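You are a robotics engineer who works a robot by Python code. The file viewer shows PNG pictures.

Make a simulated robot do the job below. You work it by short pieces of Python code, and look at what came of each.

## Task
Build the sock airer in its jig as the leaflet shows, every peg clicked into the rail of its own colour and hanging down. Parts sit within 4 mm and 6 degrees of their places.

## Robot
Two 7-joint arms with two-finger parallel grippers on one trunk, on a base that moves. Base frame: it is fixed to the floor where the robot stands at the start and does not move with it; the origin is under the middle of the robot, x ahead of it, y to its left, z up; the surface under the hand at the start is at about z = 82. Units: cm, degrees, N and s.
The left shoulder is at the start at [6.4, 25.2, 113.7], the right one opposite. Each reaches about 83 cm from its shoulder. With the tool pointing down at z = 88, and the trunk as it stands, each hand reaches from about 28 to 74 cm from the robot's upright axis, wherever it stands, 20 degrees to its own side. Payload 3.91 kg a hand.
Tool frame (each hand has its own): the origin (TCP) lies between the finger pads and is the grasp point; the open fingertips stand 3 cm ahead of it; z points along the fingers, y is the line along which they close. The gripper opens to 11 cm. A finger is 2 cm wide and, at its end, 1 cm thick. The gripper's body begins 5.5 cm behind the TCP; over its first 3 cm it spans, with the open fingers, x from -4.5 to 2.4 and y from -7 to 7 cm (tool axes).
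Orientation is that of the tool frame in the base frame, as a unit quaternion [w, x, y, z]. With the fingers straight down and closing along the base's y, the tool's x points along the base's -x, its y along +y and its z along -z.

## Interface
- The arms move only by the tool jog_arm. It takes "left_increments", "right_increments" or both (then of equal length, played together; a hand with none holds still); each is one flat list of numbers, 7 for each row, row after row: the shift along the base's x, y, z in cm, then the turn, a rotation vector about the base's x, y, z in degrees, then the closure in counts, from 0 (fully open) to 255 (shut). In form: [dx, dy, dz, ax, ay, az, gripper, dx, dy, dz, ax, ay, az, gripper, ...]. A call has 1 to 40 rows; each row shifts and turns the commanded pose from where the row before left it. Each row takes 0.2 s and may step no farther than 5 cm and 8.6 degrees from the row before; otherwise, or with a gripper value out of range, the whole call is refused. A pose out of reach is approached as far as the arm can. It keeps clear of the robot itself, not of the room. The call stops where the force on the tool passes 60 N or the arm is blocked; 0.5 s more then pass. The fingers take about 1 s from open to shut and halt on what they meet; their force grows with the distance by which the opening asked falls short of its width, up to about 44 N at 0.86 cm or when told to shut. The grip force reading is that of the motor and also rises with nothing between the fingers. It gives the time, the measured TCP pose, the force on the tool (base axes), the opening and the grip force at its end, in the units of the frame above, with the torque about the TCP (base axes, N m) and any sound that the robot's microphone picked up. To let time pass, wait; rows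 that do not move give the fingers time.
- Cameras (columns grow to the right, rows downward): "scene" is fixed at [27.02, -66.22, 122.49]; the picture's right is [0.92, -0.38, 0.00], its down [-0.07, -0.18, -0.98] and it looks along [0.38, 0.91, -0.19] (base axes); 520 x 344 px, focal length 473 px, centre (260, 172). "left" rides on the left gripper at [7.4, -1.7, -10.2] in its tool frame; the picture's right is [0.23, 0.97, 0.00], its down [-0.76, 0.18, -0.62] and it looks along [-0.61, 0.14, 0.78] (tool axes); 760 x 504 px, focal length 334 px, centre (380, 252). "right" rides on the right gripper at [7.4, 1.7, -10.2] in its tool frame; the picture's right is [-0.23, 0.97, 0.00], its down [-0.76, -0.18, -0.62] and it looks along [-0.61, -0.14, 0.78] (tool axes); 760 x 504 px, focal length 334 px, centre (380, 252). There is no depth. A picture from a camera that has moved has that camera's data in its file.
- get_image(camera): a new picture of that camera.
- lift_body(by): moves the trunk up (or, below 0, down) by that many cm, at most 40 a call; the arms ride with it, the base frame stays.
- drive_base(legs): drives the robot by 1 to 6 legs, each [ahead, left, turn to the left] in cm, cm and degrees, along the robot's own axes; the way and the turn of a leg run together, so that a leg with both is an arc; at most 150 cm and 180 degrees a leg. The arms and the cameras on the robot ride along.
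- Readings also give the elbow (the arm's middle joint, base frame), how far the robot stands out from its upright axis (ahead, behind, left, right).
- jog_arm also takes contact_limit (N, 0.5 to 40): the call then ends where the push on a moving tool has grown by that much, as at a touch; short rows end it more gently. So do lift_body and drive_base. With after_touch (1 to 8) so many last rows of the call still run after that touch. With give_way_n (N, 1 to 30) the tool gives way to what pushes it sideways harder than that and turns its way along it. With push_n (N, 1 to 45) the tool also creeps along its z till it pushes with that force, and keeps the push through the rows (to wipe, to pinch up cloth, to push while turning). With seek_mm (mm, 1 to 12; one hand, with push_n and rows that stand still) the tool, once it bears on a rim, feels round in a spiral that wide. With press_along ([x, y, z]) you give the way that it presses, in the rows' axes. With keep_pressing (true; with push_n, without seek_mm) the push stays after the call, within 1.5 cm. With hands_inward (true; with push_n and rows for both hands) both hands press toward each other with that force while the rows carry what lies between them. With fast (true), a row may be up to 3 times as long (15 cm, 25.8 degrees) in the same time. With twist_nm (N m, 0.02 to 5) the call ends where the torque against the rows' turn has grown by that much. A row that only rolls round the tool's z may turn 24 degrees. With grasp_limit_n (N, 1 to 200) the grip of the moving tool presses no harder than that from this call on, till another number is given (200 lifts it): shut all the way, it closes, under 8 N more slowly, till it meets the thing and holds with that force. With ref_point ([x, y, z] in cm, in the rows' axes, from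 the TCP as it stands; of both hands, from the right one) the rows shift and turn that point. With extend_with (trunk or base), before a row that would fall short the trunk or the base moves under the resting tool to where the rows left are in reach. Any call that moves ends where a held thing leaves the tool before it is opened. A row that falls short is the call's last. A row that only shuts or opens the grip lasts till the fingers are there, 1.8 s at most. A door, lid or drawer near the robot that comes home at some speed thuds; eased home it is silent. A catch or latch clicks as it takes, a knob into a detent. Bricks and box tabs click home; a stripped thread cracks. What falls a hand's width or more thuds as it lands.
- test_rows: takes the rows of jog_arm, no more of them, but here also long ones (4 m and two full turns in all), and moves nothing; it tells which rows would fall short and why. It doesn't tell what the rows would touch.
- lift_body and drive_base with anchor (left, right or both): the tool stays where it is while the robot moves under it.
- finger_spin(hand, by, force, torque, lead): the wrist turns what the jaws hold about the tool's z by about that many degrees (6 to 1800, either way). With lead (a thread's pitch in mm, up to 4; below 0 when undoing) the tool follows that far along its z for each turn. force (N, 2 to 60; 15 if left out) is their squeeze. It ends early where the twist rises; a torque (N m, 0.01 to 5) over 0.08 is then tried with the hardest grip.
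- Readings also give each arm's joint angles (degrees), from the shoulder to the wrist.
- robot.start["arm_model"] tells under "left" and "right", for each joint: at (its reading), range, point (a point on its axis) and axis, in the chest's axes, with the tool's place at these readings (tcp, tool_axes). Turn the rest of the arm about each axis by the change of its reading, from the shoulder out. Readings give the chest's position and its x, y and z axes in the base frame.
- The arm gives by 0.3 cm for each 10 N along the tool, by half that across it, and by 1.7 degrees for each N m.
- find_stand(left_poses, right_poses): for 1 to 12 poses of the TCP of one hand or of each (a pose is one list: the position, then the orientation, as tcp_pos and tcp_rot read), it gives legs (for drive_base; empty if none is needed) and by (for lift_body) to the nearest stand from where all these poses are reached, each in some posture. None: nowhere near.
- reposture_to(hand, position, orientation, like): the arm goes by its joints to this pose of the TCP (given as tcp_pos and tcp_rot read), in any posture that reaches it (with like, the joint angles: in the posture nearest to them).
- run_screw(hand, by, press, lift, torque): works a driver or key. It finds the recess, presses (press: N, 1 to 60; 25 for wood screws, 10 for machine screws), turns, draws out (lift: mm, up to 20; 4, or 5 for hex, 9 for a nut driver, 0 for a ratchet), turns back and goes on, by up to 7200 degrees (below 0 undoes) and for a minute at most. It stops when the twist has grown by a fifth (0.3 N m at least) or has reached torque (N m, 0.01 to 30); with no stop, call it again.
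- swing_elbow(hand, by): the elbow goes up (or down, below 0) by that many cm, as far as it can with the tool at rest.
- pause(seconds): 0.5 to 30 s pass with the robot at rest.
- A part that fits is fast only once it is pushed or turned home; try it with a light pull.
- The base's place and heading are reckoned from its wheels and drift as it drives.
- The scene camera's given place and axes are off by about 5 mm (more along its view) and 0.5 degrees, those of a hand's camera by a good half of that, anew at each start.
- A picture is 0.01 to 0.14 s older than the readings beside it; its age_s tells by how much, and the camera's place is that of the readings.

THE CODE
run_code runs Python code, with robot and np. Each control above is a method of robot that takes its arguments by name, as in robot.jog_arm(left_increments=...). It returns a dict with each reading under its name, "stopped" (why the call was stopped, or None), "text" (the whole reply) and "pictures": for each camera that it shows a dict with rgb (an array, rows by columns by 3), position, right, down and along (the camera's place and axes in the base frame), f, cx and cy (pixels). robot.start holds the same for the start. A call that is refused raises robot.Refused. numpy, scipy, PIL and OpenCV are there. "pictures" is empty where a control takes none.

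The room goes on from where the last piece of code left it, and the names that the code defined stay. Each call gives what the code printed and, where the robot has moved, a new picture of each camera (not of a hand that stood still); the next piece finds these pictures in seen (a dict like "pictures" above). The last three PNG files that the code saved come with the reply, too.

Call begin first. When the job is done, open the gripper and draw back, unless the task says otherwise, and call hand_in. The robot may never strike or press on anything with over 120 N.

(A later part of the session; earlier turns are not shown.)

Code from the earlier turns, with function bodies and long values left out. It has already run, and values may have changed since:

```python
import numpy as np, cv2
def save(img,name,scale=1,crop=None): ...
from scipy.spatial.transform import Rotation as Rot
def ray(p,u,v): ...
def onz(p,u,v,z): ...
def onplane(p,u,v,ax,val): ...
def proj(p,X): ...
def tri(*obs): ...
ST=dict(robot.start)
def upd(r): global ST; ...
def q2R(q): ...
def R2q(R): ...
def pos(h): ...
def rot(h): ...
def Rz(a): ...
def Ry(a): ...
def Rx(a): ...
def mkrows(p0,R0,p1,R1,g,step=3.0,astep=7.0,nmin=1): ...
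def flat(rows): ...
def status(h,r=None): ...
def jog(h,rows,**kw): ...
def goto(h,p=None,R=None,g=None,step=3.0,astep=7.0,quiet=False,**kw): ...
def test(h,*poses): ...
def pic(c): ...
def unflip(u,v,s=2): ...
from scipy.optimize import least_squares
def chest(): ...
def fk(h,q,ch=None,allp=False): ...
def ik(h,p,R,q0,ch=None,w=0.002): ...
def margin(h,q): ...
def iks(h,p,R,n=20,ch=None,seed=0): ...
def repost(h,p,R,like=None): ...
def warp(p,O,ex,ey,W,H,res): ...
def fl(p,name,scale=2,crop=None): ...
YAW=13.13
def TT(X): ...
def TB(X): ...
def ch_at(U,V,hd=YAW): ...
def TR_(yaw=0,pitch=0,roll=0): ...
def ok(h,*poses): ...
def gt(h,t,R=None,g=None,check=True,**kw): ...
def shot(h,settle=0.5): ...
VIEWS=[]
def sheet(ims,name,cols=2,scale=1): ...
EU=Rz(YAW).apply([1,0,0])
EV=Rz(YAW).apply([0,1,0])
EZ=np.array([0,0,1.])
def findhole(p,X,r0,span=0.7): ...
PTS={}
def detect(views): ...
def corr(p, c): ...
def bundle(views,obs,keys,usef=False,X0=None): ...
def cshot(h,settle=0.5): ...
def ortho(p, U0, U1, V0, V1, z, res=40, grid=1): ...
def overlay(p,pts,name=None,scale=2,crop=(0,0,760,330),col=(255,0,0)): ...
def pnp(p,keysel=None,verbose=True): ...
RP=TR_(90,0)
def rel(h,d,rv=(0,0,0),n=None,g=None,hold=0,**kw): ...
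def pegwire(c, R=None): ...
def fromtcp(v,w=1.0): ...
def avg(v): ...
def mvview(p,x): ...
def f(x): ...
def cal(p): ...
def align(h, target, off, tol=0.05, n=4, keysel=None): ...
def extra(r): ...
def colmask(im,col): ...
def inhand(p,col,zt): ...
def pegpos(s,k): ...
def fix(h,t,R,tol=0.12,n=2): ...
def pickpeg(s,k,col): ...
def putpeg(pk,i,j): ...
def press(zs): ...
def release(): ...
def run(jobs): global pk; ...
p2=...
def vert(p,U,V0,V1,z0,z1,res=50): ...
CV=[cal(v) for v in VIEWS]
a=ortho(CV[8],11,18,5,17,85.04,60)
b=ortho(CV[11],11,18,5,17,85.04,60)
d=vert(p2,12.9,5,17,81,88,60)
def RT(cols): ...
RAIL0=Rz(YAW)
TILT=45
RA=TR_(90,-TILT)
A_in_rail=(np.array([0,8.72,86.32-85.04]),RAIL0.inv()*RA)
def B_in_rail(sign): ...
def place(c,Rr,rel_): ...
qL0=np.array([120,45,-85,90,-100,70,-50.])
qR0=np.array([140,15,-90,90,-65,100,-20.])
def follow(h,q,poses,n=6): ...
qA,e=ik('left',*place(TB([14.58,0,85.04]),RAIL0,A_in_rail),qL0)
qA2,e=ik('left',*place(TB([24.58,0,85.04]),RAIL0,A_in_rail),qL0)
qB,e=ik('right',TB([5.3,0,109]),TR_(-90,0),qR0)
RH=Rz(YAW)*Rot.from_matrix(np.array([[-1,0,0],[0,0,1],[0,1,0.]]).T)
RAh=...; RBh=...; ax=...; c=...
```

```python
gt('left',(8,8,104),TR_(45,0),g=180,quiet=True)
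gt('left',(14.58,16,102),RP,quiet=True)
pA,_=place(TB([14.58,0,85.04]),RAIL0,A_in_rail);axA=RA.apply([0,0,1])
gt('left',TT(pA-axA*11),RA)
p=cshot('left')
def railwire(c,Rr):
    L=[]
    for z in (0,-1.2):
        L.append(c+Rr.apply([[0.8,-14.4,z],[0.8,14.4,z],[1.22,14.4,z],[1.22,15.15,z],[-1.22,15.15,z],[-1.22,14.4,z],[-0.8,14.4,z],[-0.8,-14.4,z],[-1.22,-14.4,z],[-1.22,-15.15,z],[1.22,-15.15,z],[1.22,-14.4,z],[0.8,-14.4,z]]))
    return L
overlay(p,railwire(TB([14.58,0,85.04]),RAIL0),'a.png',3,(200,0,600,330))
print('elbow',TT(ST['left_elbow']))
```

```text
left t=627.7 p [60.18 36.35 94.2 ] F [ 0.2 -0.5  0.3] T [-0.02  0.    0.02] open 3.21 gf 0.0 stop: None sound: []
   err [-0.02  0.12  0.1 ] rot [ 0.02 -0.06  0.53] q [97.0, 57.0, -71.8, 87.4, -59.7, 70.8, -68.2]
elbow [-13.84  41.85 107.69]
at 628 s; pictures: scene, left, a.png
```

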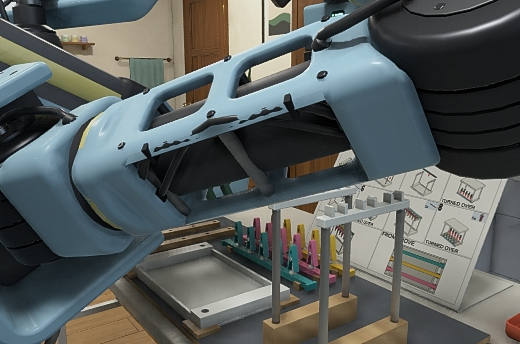

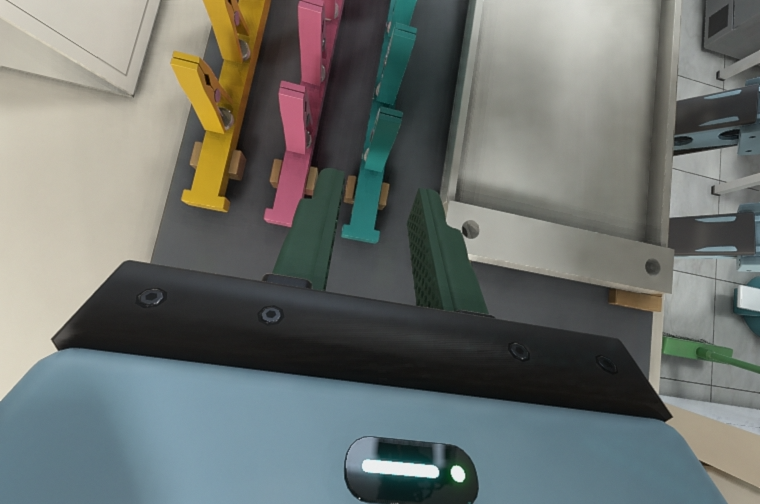

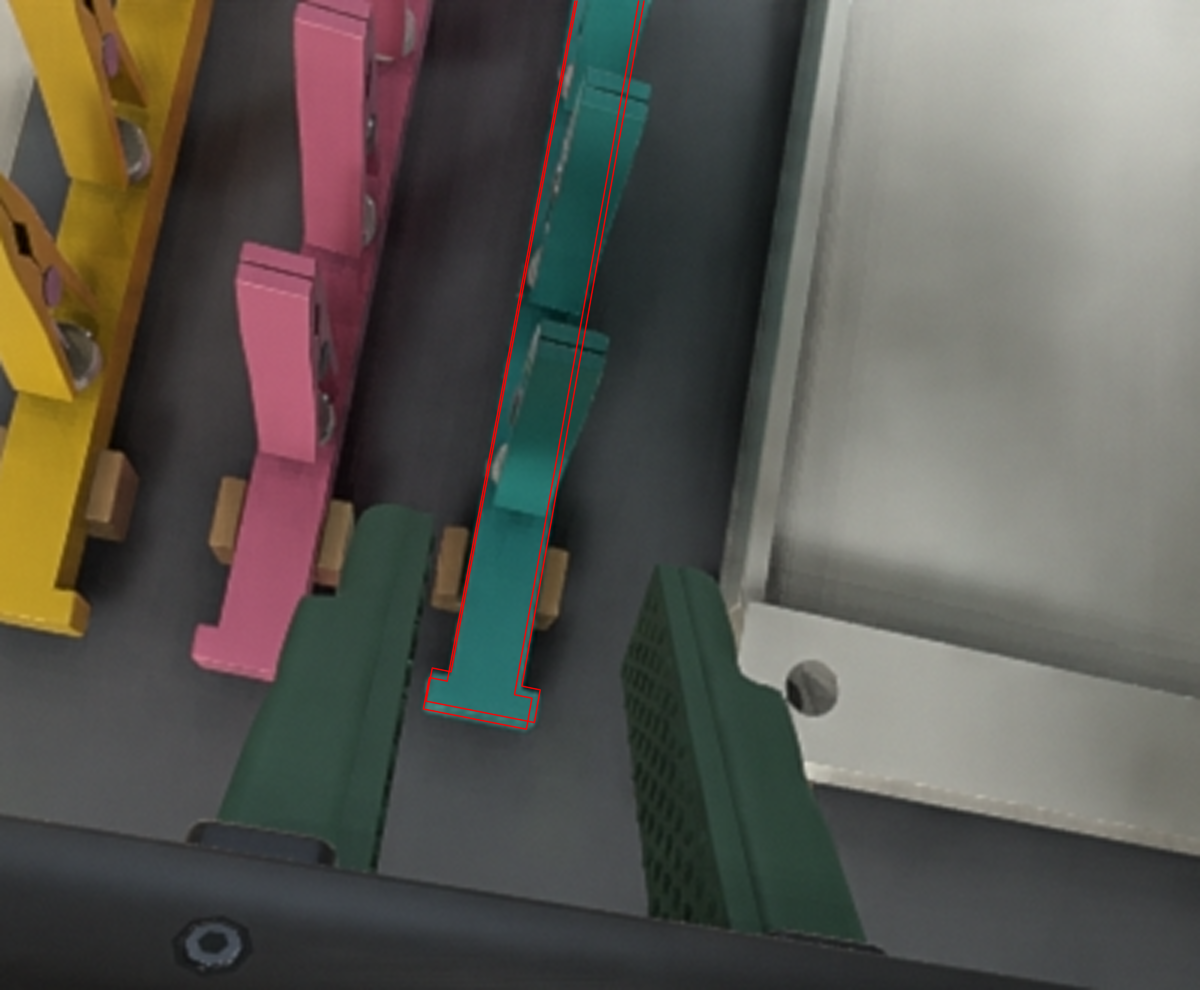

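```python
def pickrail(U):
    pA,_=place(TB([U,0,85.04]),RAIL0,A_in_rail)
    fix('left',TT(pA-axA*11),RA)
    r=rel('left',Rz(-YAW).apply(axA*8),n=8,contact_limit=5); assert not r['stopped'],r['text']
    fix('left',TT(pA-axA*3),RA)
    r=rel('left',TT(pA)-TT(pos('left')),n=6,contact_limit=4); assert not r['stopped'],r['text']
    r=upd(robot.pause(seconds=1.5));F0=np.array(r['left_wrist_force']);T0=np.array(r['left_torque'])
    print('at',TT(pos('left')),'want',TT(pA),F0,T0)
    r=rel('left',(0,0,0),n=1,g=255,hold=3,grasp_limit_n=200);status('left')
    assert 1.35<ST['left_opening']<1.75
    p=cshot('left')
    r=rel('left',(0,0,2.5),n=5,contact_limit=8); assert not r['stopped'],r['text']
    r=upd(robot.pause(seconds=2));print('load',np.array(r['left_wrist_force'])-F0,np.array(r['left_torque'])-T0,extra(r))
    return p,cshot('left')
pa,pb=pickrail(14.58)
sheet([pa['rgb'][:330],pb['rgb'][:330]],'a.png')
```

```text
at [14.51  8.71 86.36] want [14.58  8.72 86.32] [0.3 0.5 0.1] [0.01 0.01 0.01]
left t=637.8 p [61.92 28.65 86.38] F [-0.2 -0.4  0.6] T [ 0.02 -0.03  0.  ] open 1.53 gf 44.2 stop: None sound: []
load [-0.7  0.  -1.4] [ 0.01  0.03 -0.04] []
at 642 s; pictures: scene, left, a.png
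```

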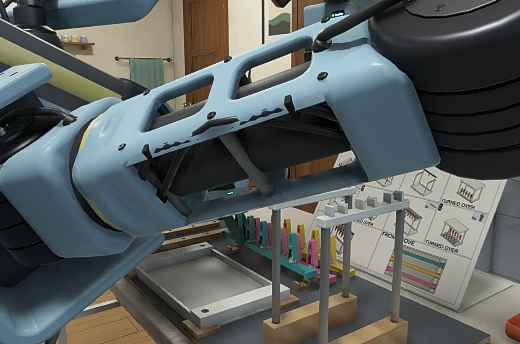

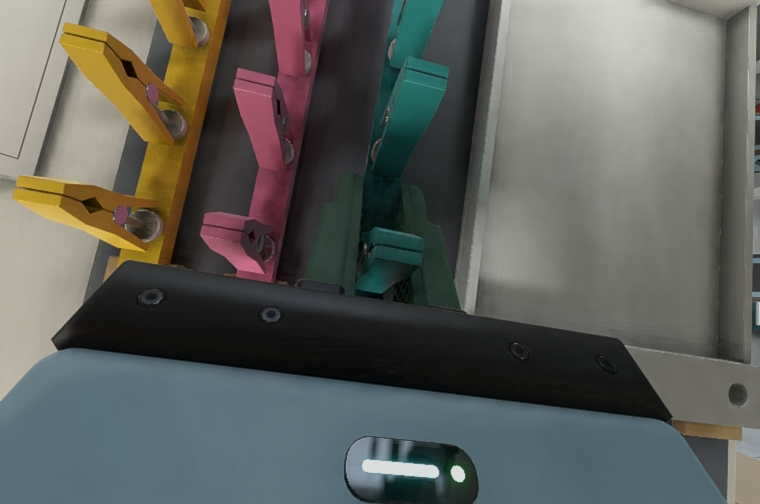

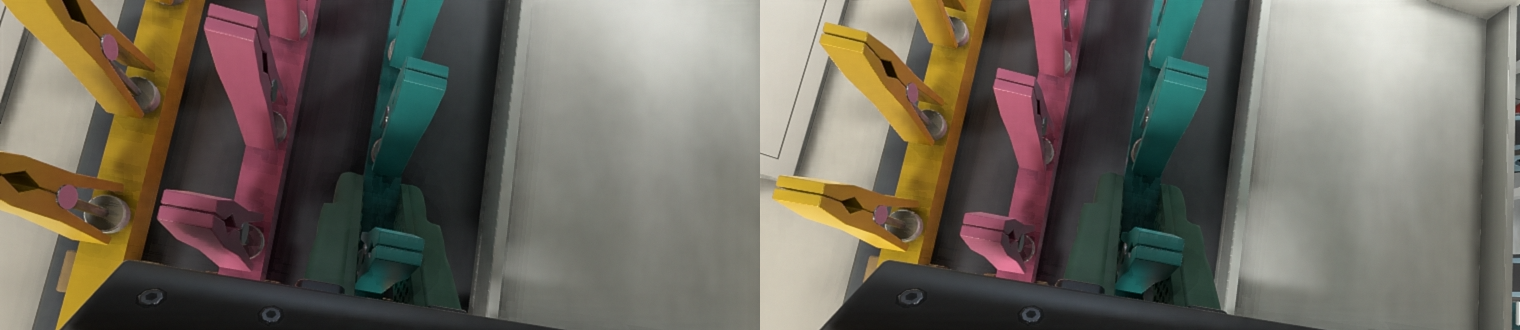

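```python
rel('left',(0,0,14),n=10)
gt('left',(12,46,106),TR_(90,-65),step=2,astep=4)
print('elbow',TT(ST['left_elbow']))
R0_=TR_(0,0)
print(ok('right',(TB((5.5,-25,115)),R0_),(TB((5.5,-25,107)),R0_),(TB((5.5,-25,116)),R0_),(TB((0,13.4,113)),R0_),(TB((0,13.4,105)),R0_)))
print(ok('right',(TB((5.5,-35,115)),R0_),(TB((5.5,-35,107)),R0_),(TB((5.5,-35,116)),R0_),(TB((0,-13.6,113)),R0_),(TB((0,-13.6,105)),R0_)))
```

```text
left hand would fall short: row 1 (row 1: joint 6 at its end (1 is at the shoulder); short by 3.4 cm and 2.0 degrees; no clear posture reaches the last pose from here; it does with the base 10.0 cm ahead and 0.0 to the left; it does with the tool turned by [3.0, -12.0, 27.0] degrees about the base axes; with extend_with the robot looks for a place from which the rows are in reach)
Traceback (most recent call last):
  File "code56", line 3, in <module>
    gt('left',(12,46,106),TR_(90,-65),step=2,astep=4)
    ~~^^^^^^^^^^^^^^^^^^^^^^^^^^^^^^^^^^^^^^^^^^^^^^^
  File "code26", line 13, in gt
    if check and not ok(h,(TB(t),R)): raise RuntimeError('not reachable')
                                      ^^^^^^^^^^^^^^^^^^^^^^^^^^^^^^^^^^^
RuntimeError: not reachable
at 645 s; pictures: scene, left
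```

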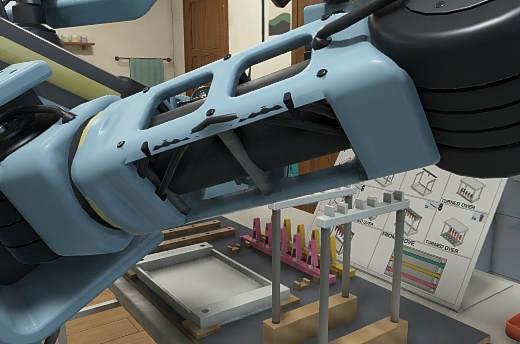

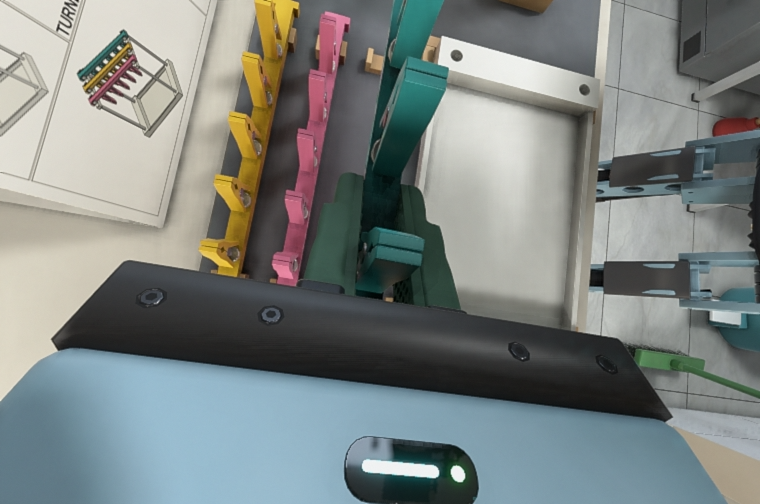

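```python
gt('left',(8,43,104),TR_(115,-62),step=2,astep=4)
print('elbow',TT(ST['left_elbow']))
R0_=TR_(0,0)
print(ok('right',(TB((5.5,-25,115)),R0_),(TB((5.5,-25,107)),R0_),(TB((5.5,-25,116)),R0_),(TB((0,13.4,113)),R0_),(TB((0,13.4,105)),R0_)))
print(ok('right',(TB((5.5,-35,115)),R0_),(TB((5.5,-35,107)),R0_),(TB((5.5,-35,116)),R0_),(TB((0,-13.6,113)),R0_),(TB((0,-13.6,105)),R0_)))
```

```text
left t=648.6 p [ 47.95  60.61 104.17] F [-0.4  0.2 -1.2] T [0.02 0.02 0.01] open 1.53 gf 43.6 stop: None sound: []
   err [0.18 0.07 0.17] rot [-0.01  0.49 -0.  ] q [87.6, 84.9, -58.7, 72.9, -32.0, 80.3, -82.6]
elbow [-28.33  48.32 112.38]
right hand would fall short: row 4, 5 (row 4: the arm would meet the robot's body; short by 10.2 cm and 0.0 degrees; no clear posture reaches the last pose from here; it does with the base 0.0 cm ahead and 10.0 to the left; it does with the tool turned by [29.0, 7.0, 0.0] degrees about the base axes; with extend_with the robot looks for a place from which the rows are in reach)
False
True
at 649 s; pictures: scene, left
```

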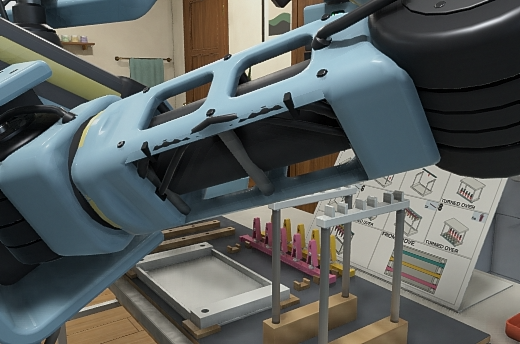

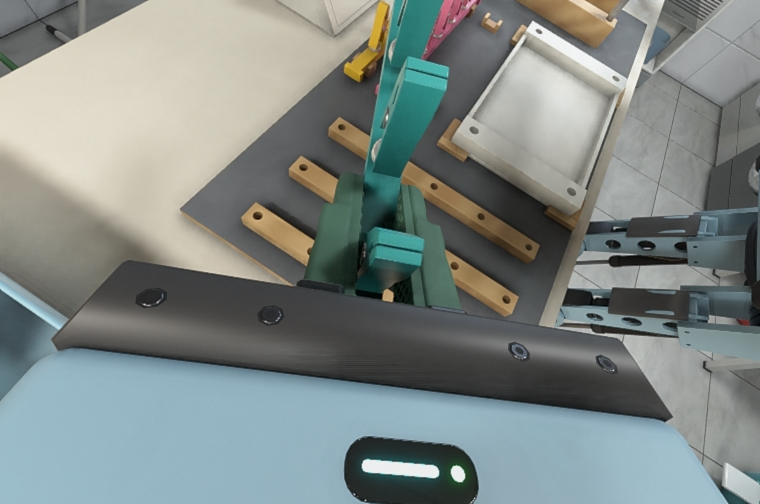

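```python
pL_before=cshot('left')
r=upd(robot.drive_base(legs=[[0,14,0]],anchor='left'));print(r['stopped'],r['robot x, y, heading'],extra(r),TT(pos('left')),TT(pos('right')))
print(ok('right',(TB((5.5,-25,115)),R0_),(TB((5.5,-25,107)),R0_),(TB((5.5,-25,116)),R0_),(TB((0,13.4,113)),R0_),(TB((0,13.4,105)),R0_)))
```

```text
None [10.08, 11.73, 13.7] [] [  8.08  43.15 104.  ] [ -2.08 -25.88 120.14]
True
at 652 s; pictures: scene, right
```

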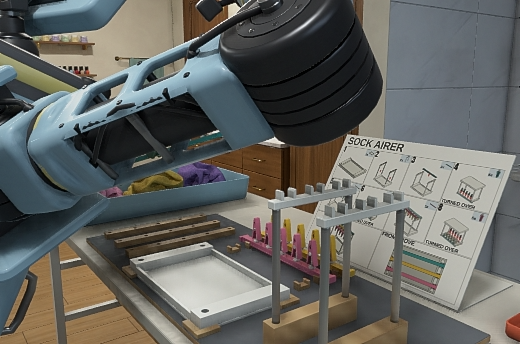

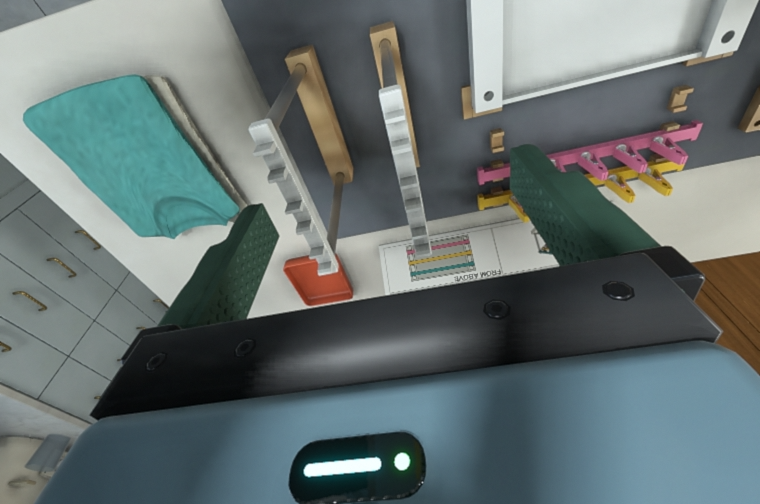

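```python
PT={k:(TT(v[0]),v[1]) for k,v in PTS.items() if k[0]=='t'}
for s_ in range(3):
    for k_ in range(5): PT[('s',s_,k_)]=(np.r_[pegpos(s_,k_)[:2],84.3],0.4)
def setpts():
    global PTS,EU,EV,RP,RA,axA,RAIL0,R0_
    PTS={k:(TB(v[0]),v[1]) for k,v in PT.items()}
    EU=Rz(YAW).apply([1,0,0]);EV=Rz(YAW).apply([0,1,0]);RP=TR_(90,0);RA=TR_(90,-TILT);axA=RA.apply([0,0,1]);RAIL0=Rz(YAW);R0_=TR_(0,0)
setpts()
V2=[]
gt('right',(-2,-10,118),TR_(0,0),quiet=True)
for t,R in (((-3,0,110),TR_(0,0)),((-3,12,108),TR_(0,0)),((0,12,106),TR_(45,0)),((-2,4,106),TR_(-80,-12)),((4,10,106),TR_(-190,0)),((2,0,112),TR_(-180,0))):
    try:
        gt('right',t,R,quiet=True); V2.append(cshot('right')); print(TT(pos('right')),ST['right_joint angles'])
    except RuntimeError as e: print(t,e)
sheet([v['rgb'][:330] for v in V2],'a.png')
def bundle2(views,fixed=()):
    ob=detect(views);ks=sorted({o[1] for o in ob});cnt={k:sum(o[1]==k for o in ob) for k in ks}
    ks=[k for k in ks if cnt[k]>=2];ob=[o for o in ob if o[1] in ks]
    ov=np.array([o[0] for o in ob]);ok_=np.array([ks.index(o[1]) for o in ob]);ouv=np.array([o[2] for o in ob]);nk=len(ks)
    def f(x):
        X=x[:3*nk].reshape(-1,3);D=x[3*nk:].reshape(-1,6);r=np.zeros((len(ob),2))
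        for i,v in enumerate(views):
            m=ov==i
            if m.any(): r[m]=proj(mvview(v,D[i]),X[ok_[m]])-ouv[m]
        return np.r_[r.ravel()/0.15,D[:,:3].ravel()/0.06,D[:,3:].ravel()/0.001]
    s=least_squares(f,np.r_[np.ravel([PTS[k][0] for k in ks]),np.zeros(6*len(views))],x_scale='jac',loss='soft_l1',f_scale=2)
    print('n',len(ob),'rms',s.fun[:2*len(ob)].std()*0.15)
    return {k:x for k,x in zip(ks,s.x[:3*nk].reshape(-1,3))},cnt
NP_,cnt=bundle2(V2)
for k,x in NP_.items(): print(k,cnt[k],TT(x),TT(x)-PT[k][0])
```

```text
[ -3.     0.07 109.92] [139.5, 22.4, -86.1, 114.2, -65.6, 92.5, -86.6]
[ -2.95  11.93 108.16] [138.4, 1.9, -87.8, 97.7, -68.3, 89.9, -83.5]
[ -0.08  12.08 106.04] [131.3, 1.5, -86.3, 93.7, -75.1, 93.2, -131.4]
[ -1.89   3.98 105.9 ] [141.2, 22.1, -95.9, 114.0, -65.6, 72.5, -10.6]
[  4.01  10.12 106.16] [153.6, 0.1, -113.2, 89.2, -50.8, 72.4, 85.6]
[  1.88  -0.23 111.97] [154.2, 20.3, -103.4, 103.6, -55.6, 83.5, 77.3]
n 59 rms 0.026124233549771902
('s', 0, 0) 4 [-5.56 23.56 84.34] [-0.09  0.26  0.04]
('s', 0, 1) 5 [ 0.97 23.59 84.33] [-0.07  0.29  0.03]
('s', 0, 2) 4 [ 7.5  23.62 84.32] [-0.05  0.32  0.02]
('s', 0, 3) 2 [14.03 23.65 84.32] [-0.03  0.35  0.02]
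('s', 0, 4) 2 [20.59 23.69 84.29] [ 0.02  0.39 -0.01]
('s', 1, 0) 2 [-5.6  31.12 84.3 ] [-0.13  0.32 -0.  ]
('s', 1, 1) 4 [ 0.94 31.13 84.31] [-0.1   0.33  0.01]
('s', 1, 2) 5 [ 7.47 31.16 84.32] [-0.08  0.36  0.02]
('s', 1, 3) 4 [14.   31.19 84.31] [-0.06  0.39  0.01]
('s', 2, 0) 2 [-5.63 38.67 84.28] [-0.16  0.37 -0.02]
('s', 2, 1) 3 [ 0.91 38.67 84.31] [-0.13  0.37  0.01]
('s', 2, 2) 3 [ 7.44 38.69 84.32] [-0.11  0.39  0.02]
('s', 2, 3) 3 [13.97 38.73 84.31] [-0.09  0.43  0.01]
('t', 0, 0) 4 [ -7.11 -13.6   85.53] [ 0.    0.05 -0.09]
('t', 0, 1) 5 [-7.23 13.52 85.51] [-0.05  0.12 -0.11]
('t', 1, 0) 2 [  7.34 -13.53  85.55] [ 0.03  0.09 -0.09]
('t', 1, 1) 5 [ 7.23 13.57 85.53] [-0.01  0.16 -0.1 ]
at 671 s; pictures: scene, right, a.png
```

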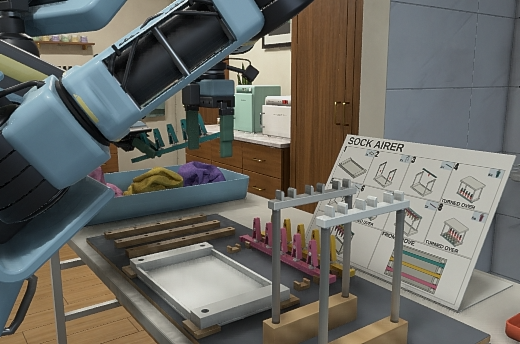

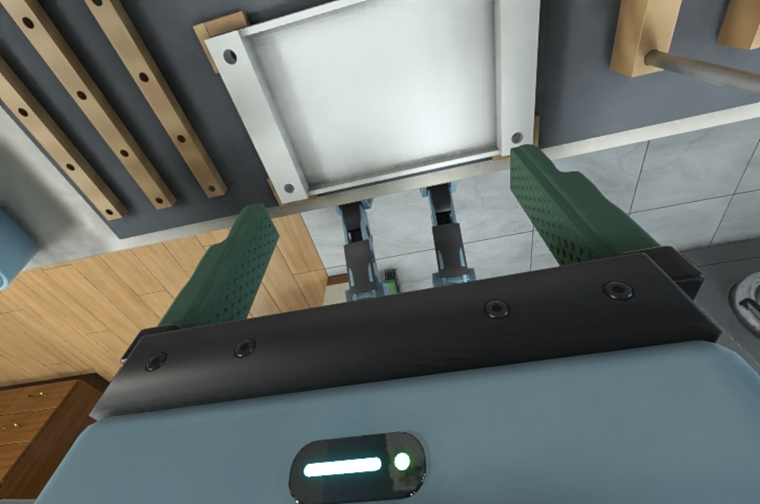

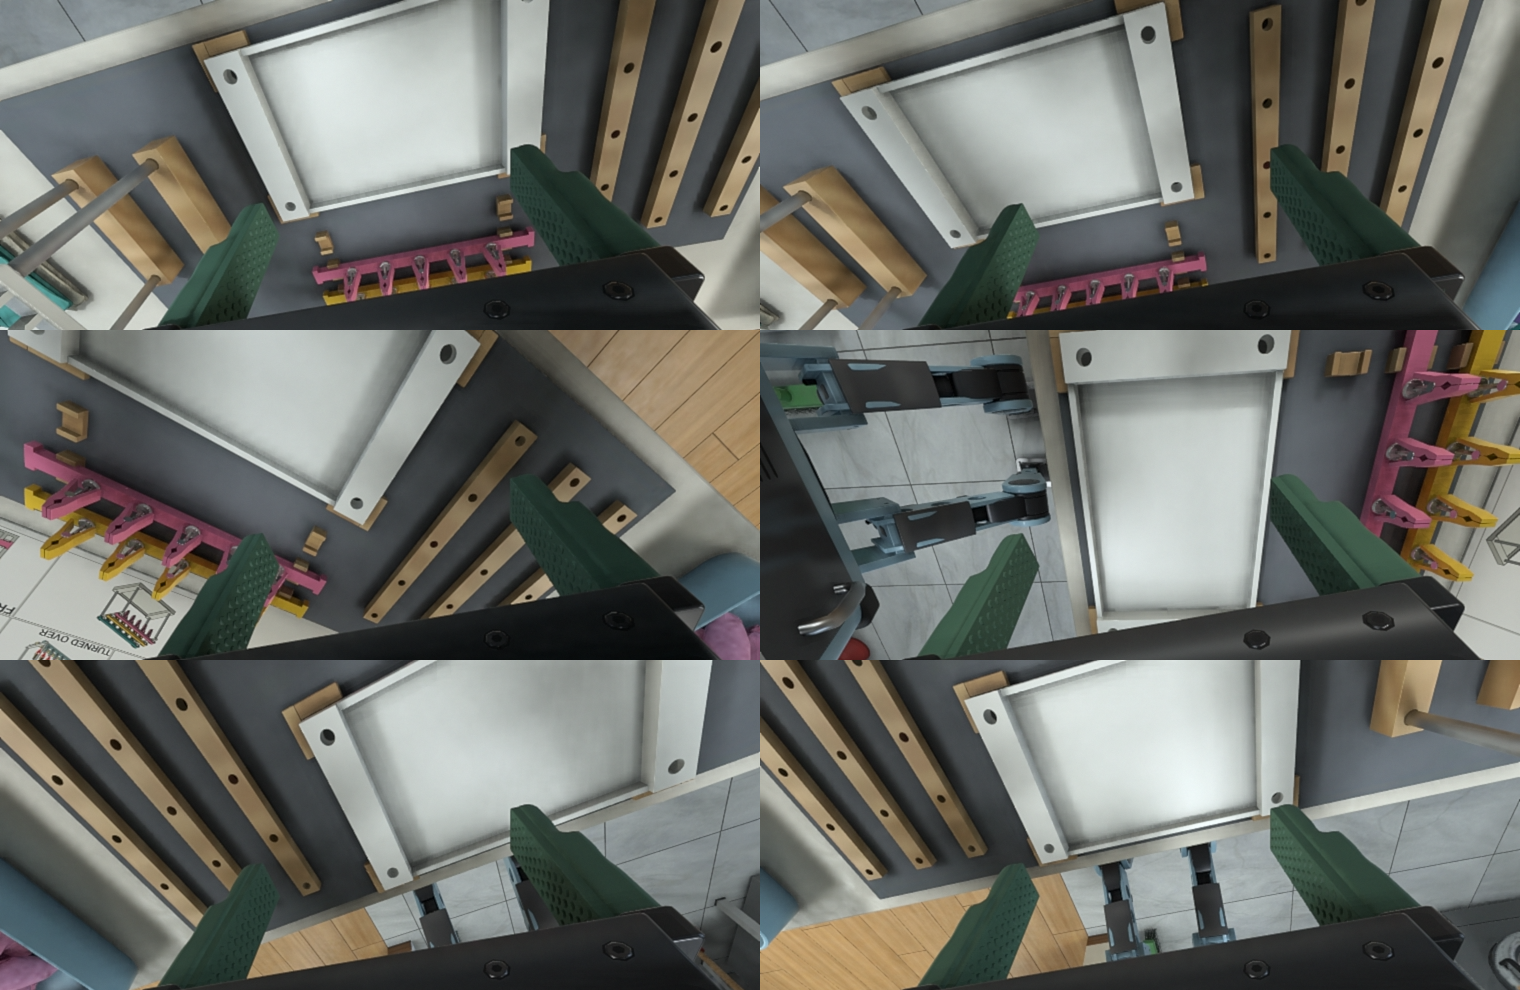

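```python
T4=np.array([NP_[('t',i,j)] for i in (0,1) for j in (0,1)])
O=np.r_[T4.mean(0)[:2],0];d=(T4[1]-T4[0]+T4[3]-T4[2]);YAW=np.degrees(np.arctan2(-d[0],d[1]));print(O,YAW)
for i in (0,1):
    for j in (0,1): PT[('t',i,j)]=(np.array([-7.2+14.4*i,-13.5+27*j,85.62]),0.61)
S=np.array([TT(NP_[k])[:2]*0.9963-[6.5*k[2],7.5*k[1]] for k in NP_ if k[0]=='s']);print(S.mean(0),S.std(0))
for s_ in range(3):
    for k_ in range(5): PT[('s',s_,k_)]=(np.r_[S.mean(0)+[6.5*k_,7.5*s_],84.41],0.4)
setpts()
for v in V2: pnp(v)
gt('right',(2,-8,118),TR_(-90,0),quiet=True)
gt('right',(0,-20,118),TR_(0,0),quiet=True)
F1=cshot('right')
gt('right',(0,-30,114),TR_(0,10),quiet=True)
F2=cshot('right')
gt('right',(5.5,-25,113.5),R0_,g=150)
F3=cshot('right')
sheet([F1['rgb'][:330],F2['rgb'][:330]],'a.png')
```

```text
[49.81 16.85  0.  ] 13.368483529789573
[-5.49 23.53] [0.01 0.01]
pnp n 10 read [ -3.11   0.08 109.95] true [ -3.04   0.13 109.95] drot [-0.03  0.01  0.02] rms 0.04
pnp n 12 read [ -2.97  12.   108.23] true [ -3.03  11.98 108.16] drot [-0.02  0.04 -0.  ] rms 0.05
pnp n 11 read [ -0.18  12.13 106.06] true [ -0.1   12.07 106.01] drot [ 0.02 -0.04 -0.04] rms 0.07
pnp n 13 read [  3.89  10.07 106.17] true [  3.82  10.05 106.11] drot [ 0.   -0.01  0.03] rms 0.07
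pnp n 13 read [  1.72  -0.19 111.99] true [  1.7   -0.16 111.95] drot [ 0.    0.   -0.06] rms 0.07
right t=680.0 p [ 60.81  -6.08 113.46] F [-0.8 -0.5  0.2] T [-0.05  0.01 -0.03] open 4.56 gf 0.1 stop: None sound: []
   err [-0.13  0.12 -0.04] rot [0.09 0.24 0.19] q [136.9, 55.9, -83.7, 106.3, -71.5, 108.5, -125.7]
at 680 s; pictures: scene, right, a.png
```

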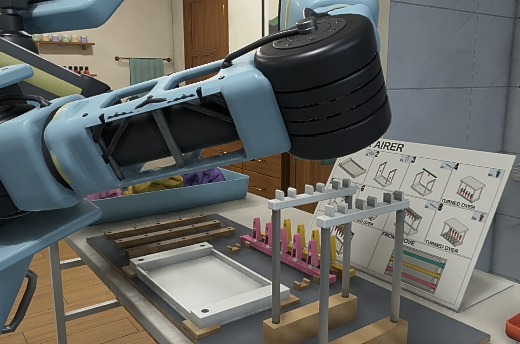

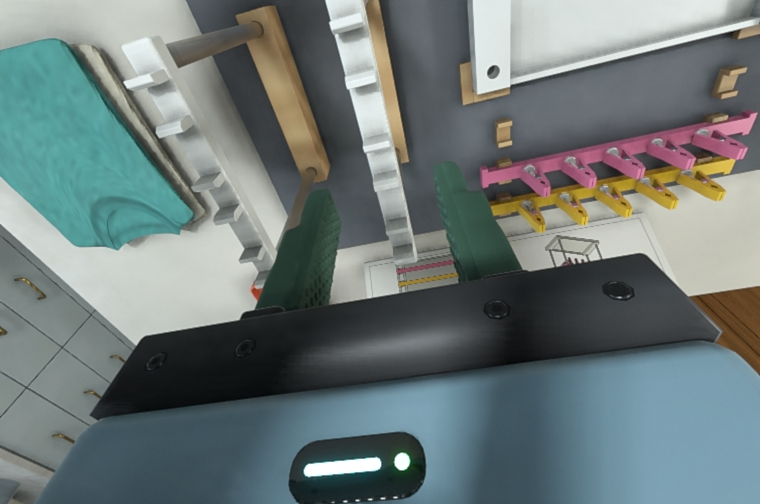

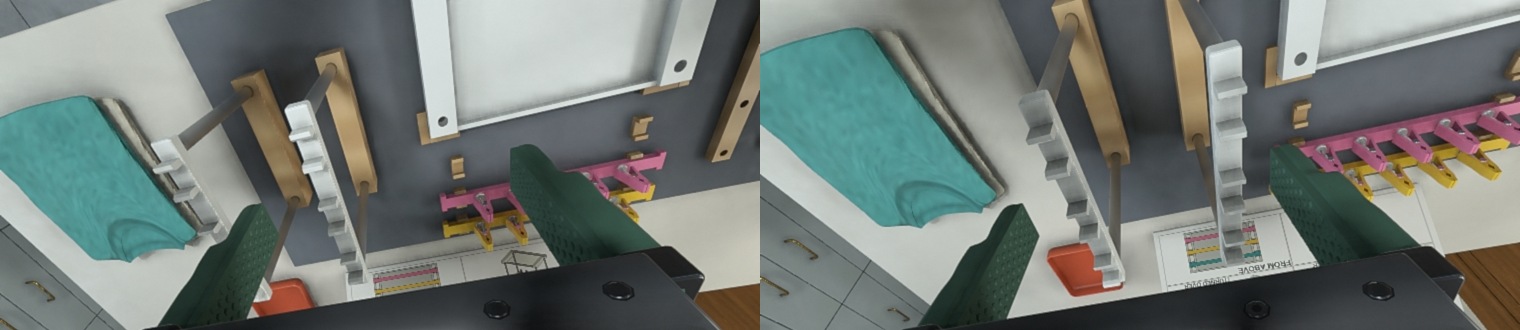

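```python
sheet([ortho(v,-4,15,-28,-22,z,42) for z in (105.9,107.4) for v in (F1,F2,F3)],'a.png',cols=6)
```

```text
at 680 s; pictures: a.png
```

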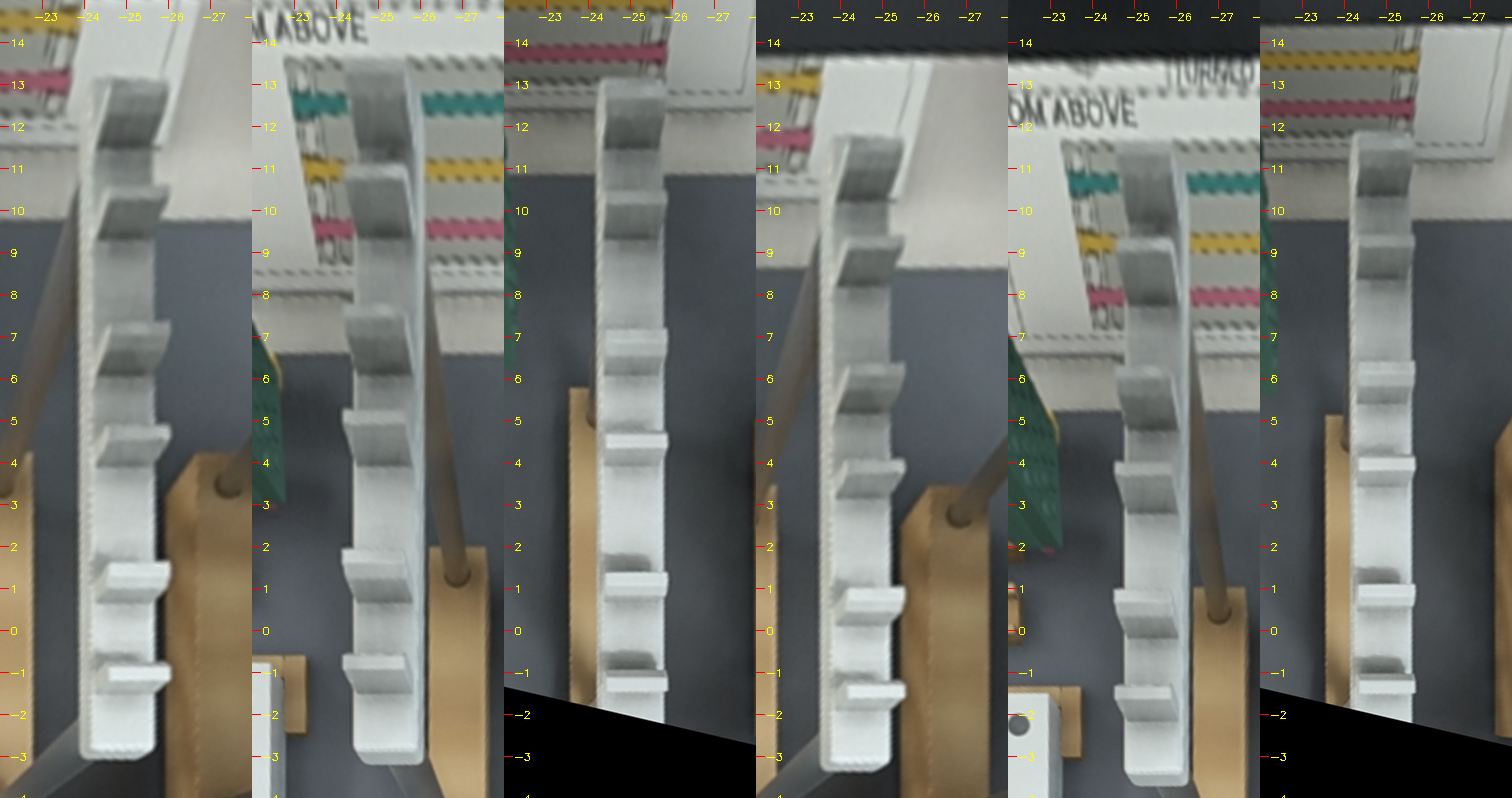

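```python
def framewire(c,Rr,L=20.0):
    # c: middle of the bar's top face; Rr: axes u,v,z
    W=[c+Rr.apply([[-8.25,-.8,0],[8.25,-.8,0],[8.25,.8,0],[-8.25,.8,0],[-8.25,-.8,0]])]
    for u in (-6.6,-4.4,-1.1,1.1,4.4,6.6):
        W.append(c+Rr.apply([[u-.22,-.7,1.3],[u+.22,-.7,1.3],[u+.22,.7,1.3],[u-.22,.7,1.3],[u-.22,-.7,1.3]]))
    th=np.linspace(0,2*np.pi,17)
    for u in (-7.2,7.2):
        W.append(c+Rr.apply(np.c_[u+.55*np.cos(th),.55*np.sin(th),-L+0*th]))
    return W
fc=np.array([5.52,-25.05,105.4])
a=overlay(F3,framewire(TB(fc),RAIL0,18.2),None,3,(260,0,500,300));b=overlay(F1,framewire(TB(fc),RAIL0,18.2),None,3,(220,0,460,300))
def pickframe(fc):
    t=np.array([fc[0],fc[1],106.3])
    fix('right',t+[0,0,7],R0_)
    r=rel('right',t+[0,0,2]-TT(pos('right')),n=5,contact_limit=5); assert not r['stopped'],r['text']
    fix('right',t+[0,0,2],R0_)
    r=rel('right',t-TT(pos('right')),n=3,contact_limit=5); assert not r['stopped'],r['text']
    r=rel('right',(0,0,0),n=1,g=255,hold=3,grasp_limit_n=200);status('right');print(TT(pos('right')))
    assert 1.3<ST['right_opening']<1.75
    pg=cshot('right')
    for i in range(3):
        r=rel('right',(0,0,2),n=4,contact_limit=10);status('right'); assert not r['stopped'],r['text']
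    return pg,cshot('right')
pg,pl=pickframe(fc)
c=overlay(pg,framewire(TB(fc),RAIL0,18.2),None,3,(260,0,500,300));d=overlay(pl,[],None,3,(260,0,500,300))
sheet([a,b],'a.png');sheet([c,d],'b.png')
```

```text
right t=687.0 p [ 60.9   -6.26 106.28] F [0.9 0.9 1. ] T [-0.03 -0.01 -0.02] open 1.5 gf 44.2 stop: None sound: []
[  5.45 -25.05 106.28]
right t=688.7 p [ 61.07  -6.32 108.32] F [-0.3 -0.6 -1.5] T [ 0.01 -0.01  0.03] open 1.5 gf 43.7 stop: None sound: []
right t=690.0 p [ 60.97  -6.33 110.37] F [-0.5 -0.7 -1.7] T [0.01 0.   0.  ] open 1.5 gf 43.6 stop: None sound: []
right t=691.1 p [ 61.    -6.34 112.35] F [-0.5  1.2 -0.4] T [0.   0.01 0.01] open 1.5 gf 43.8 stop: None sound: []
at 692 s; pictures: scene, right, a.png, b.png
```

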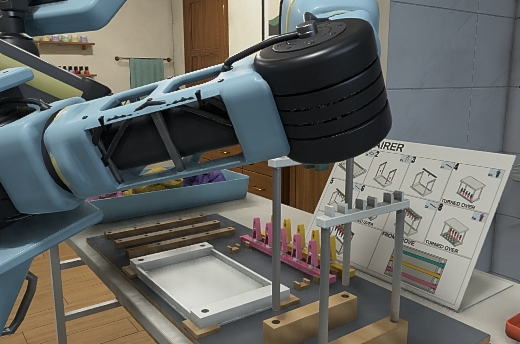

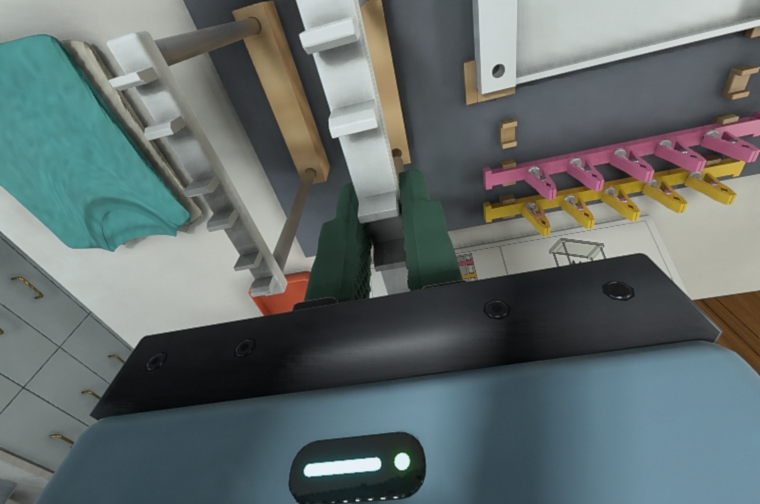

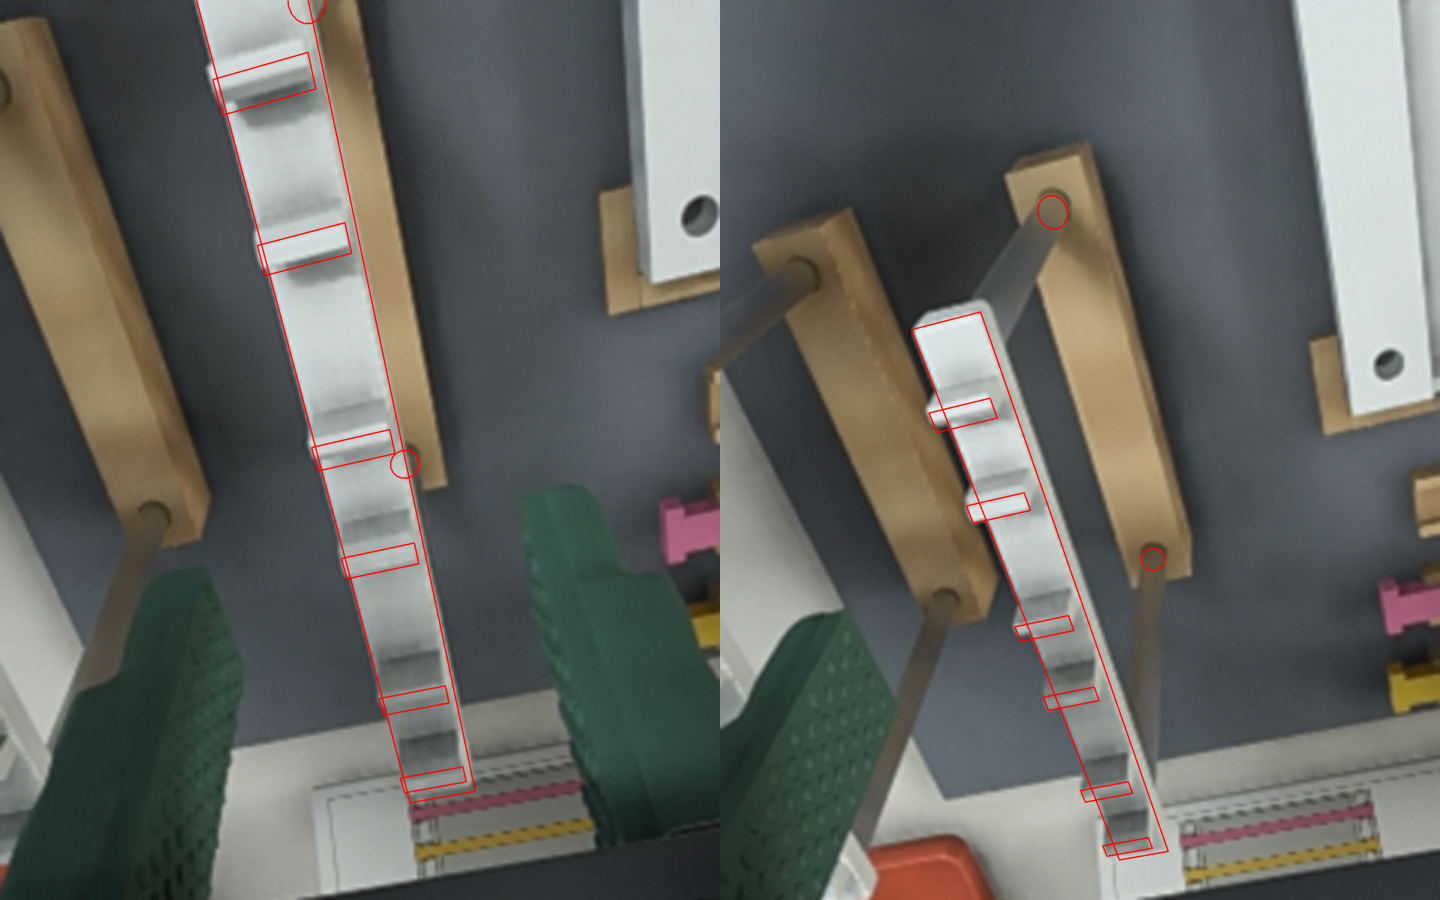

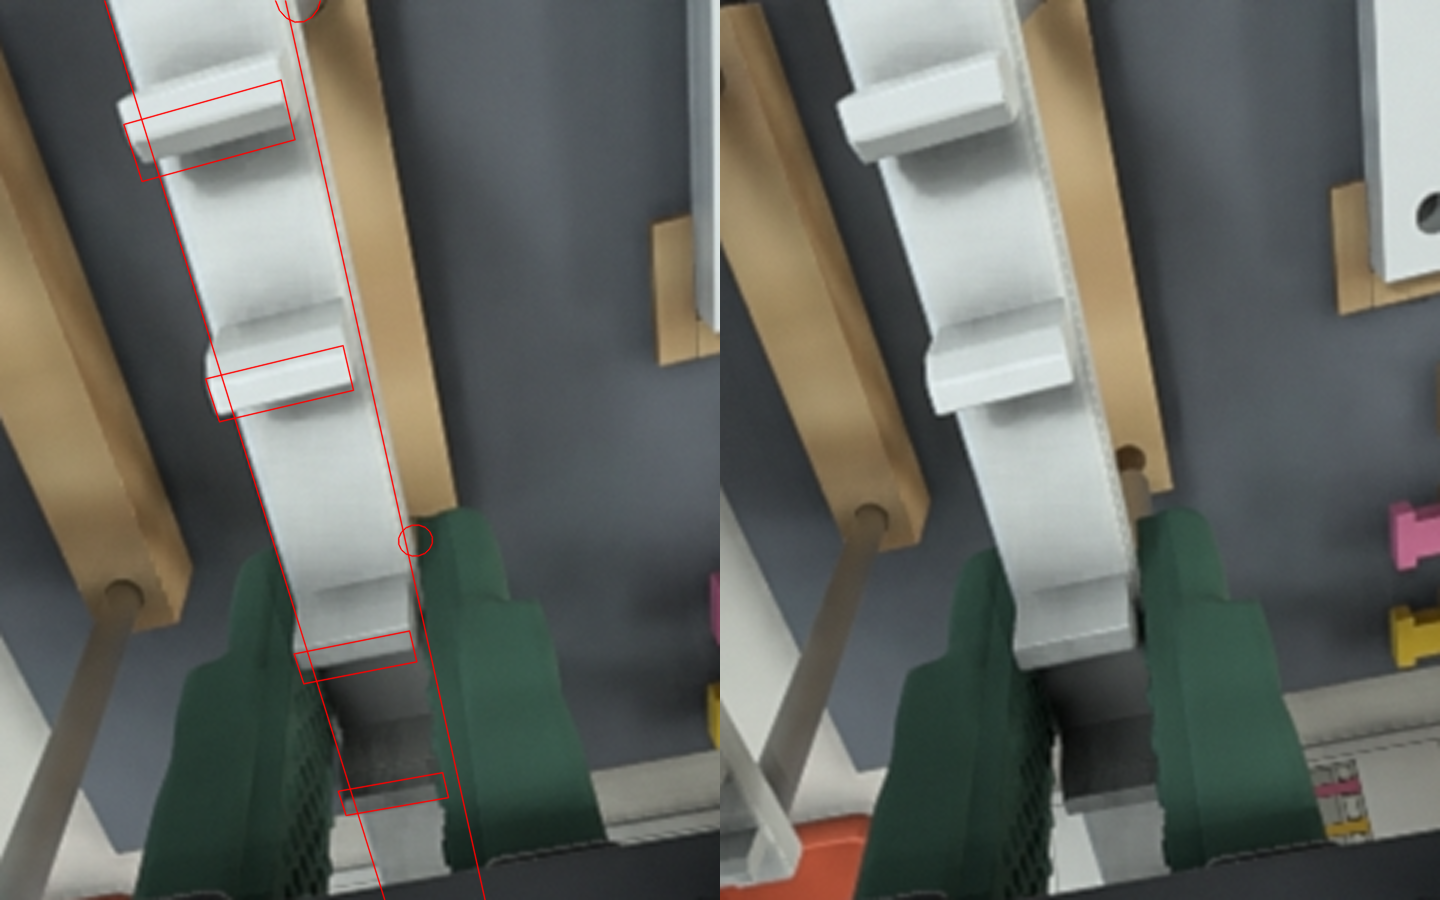

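```python
gt('right',(0,-10,113.5),R0_,step=2,quiet=True)
gt('right',(0,13.5,111.5),R0_,step=2);fix('right',(0,13.5,111.5),R0_)
pr=cshot('right');plf=cshot('left');qr=pnp(pr);ql=pnp(plf)
fcur=qr['tp']+qr['tR'].apply([0,0,0.9])
Rf=qr['tR']*R0_.inv()*RAIL0
a=overlay(qr,framewire(fcur,Rf,22.2),None,5,(330,0,480,200));b=overlay(ql or plf,framewire(fcur,Rf,22.2),None,5,(450,20,600,220))
sheet([a,b],'a.png')
fl(pic('scene'),'b.png',6,(110,190,260,290))
```

```text
right t=696.7 p [ 46.65  30.05 111.57] F [ 0.1 -0.3 -2.2] T [ 0.03 -0.02 -0.03] open 1.5 gf 44.3 stop: None sound: []
   err [-0.04  0.06  0.07] rot [ 0.    0.   -0.27] q [140.8, -1.3, -87.1, 86.5, -66.1, 93.5, -90.3]
pnp n 11 read [ -0.07  13.53 111.56] true [ -0.07  13.55 111.52] drot [-0.07  0.04  0.03] rms 0.04
pnp n 8 read [  8.16  43.07 104.1 ] true [  8.01  43.22 103.9 ] drot [-0.01 -0.03  0.  ] rms 0.07
at 698 s; pictures: scene, right, a.png, b.png
```

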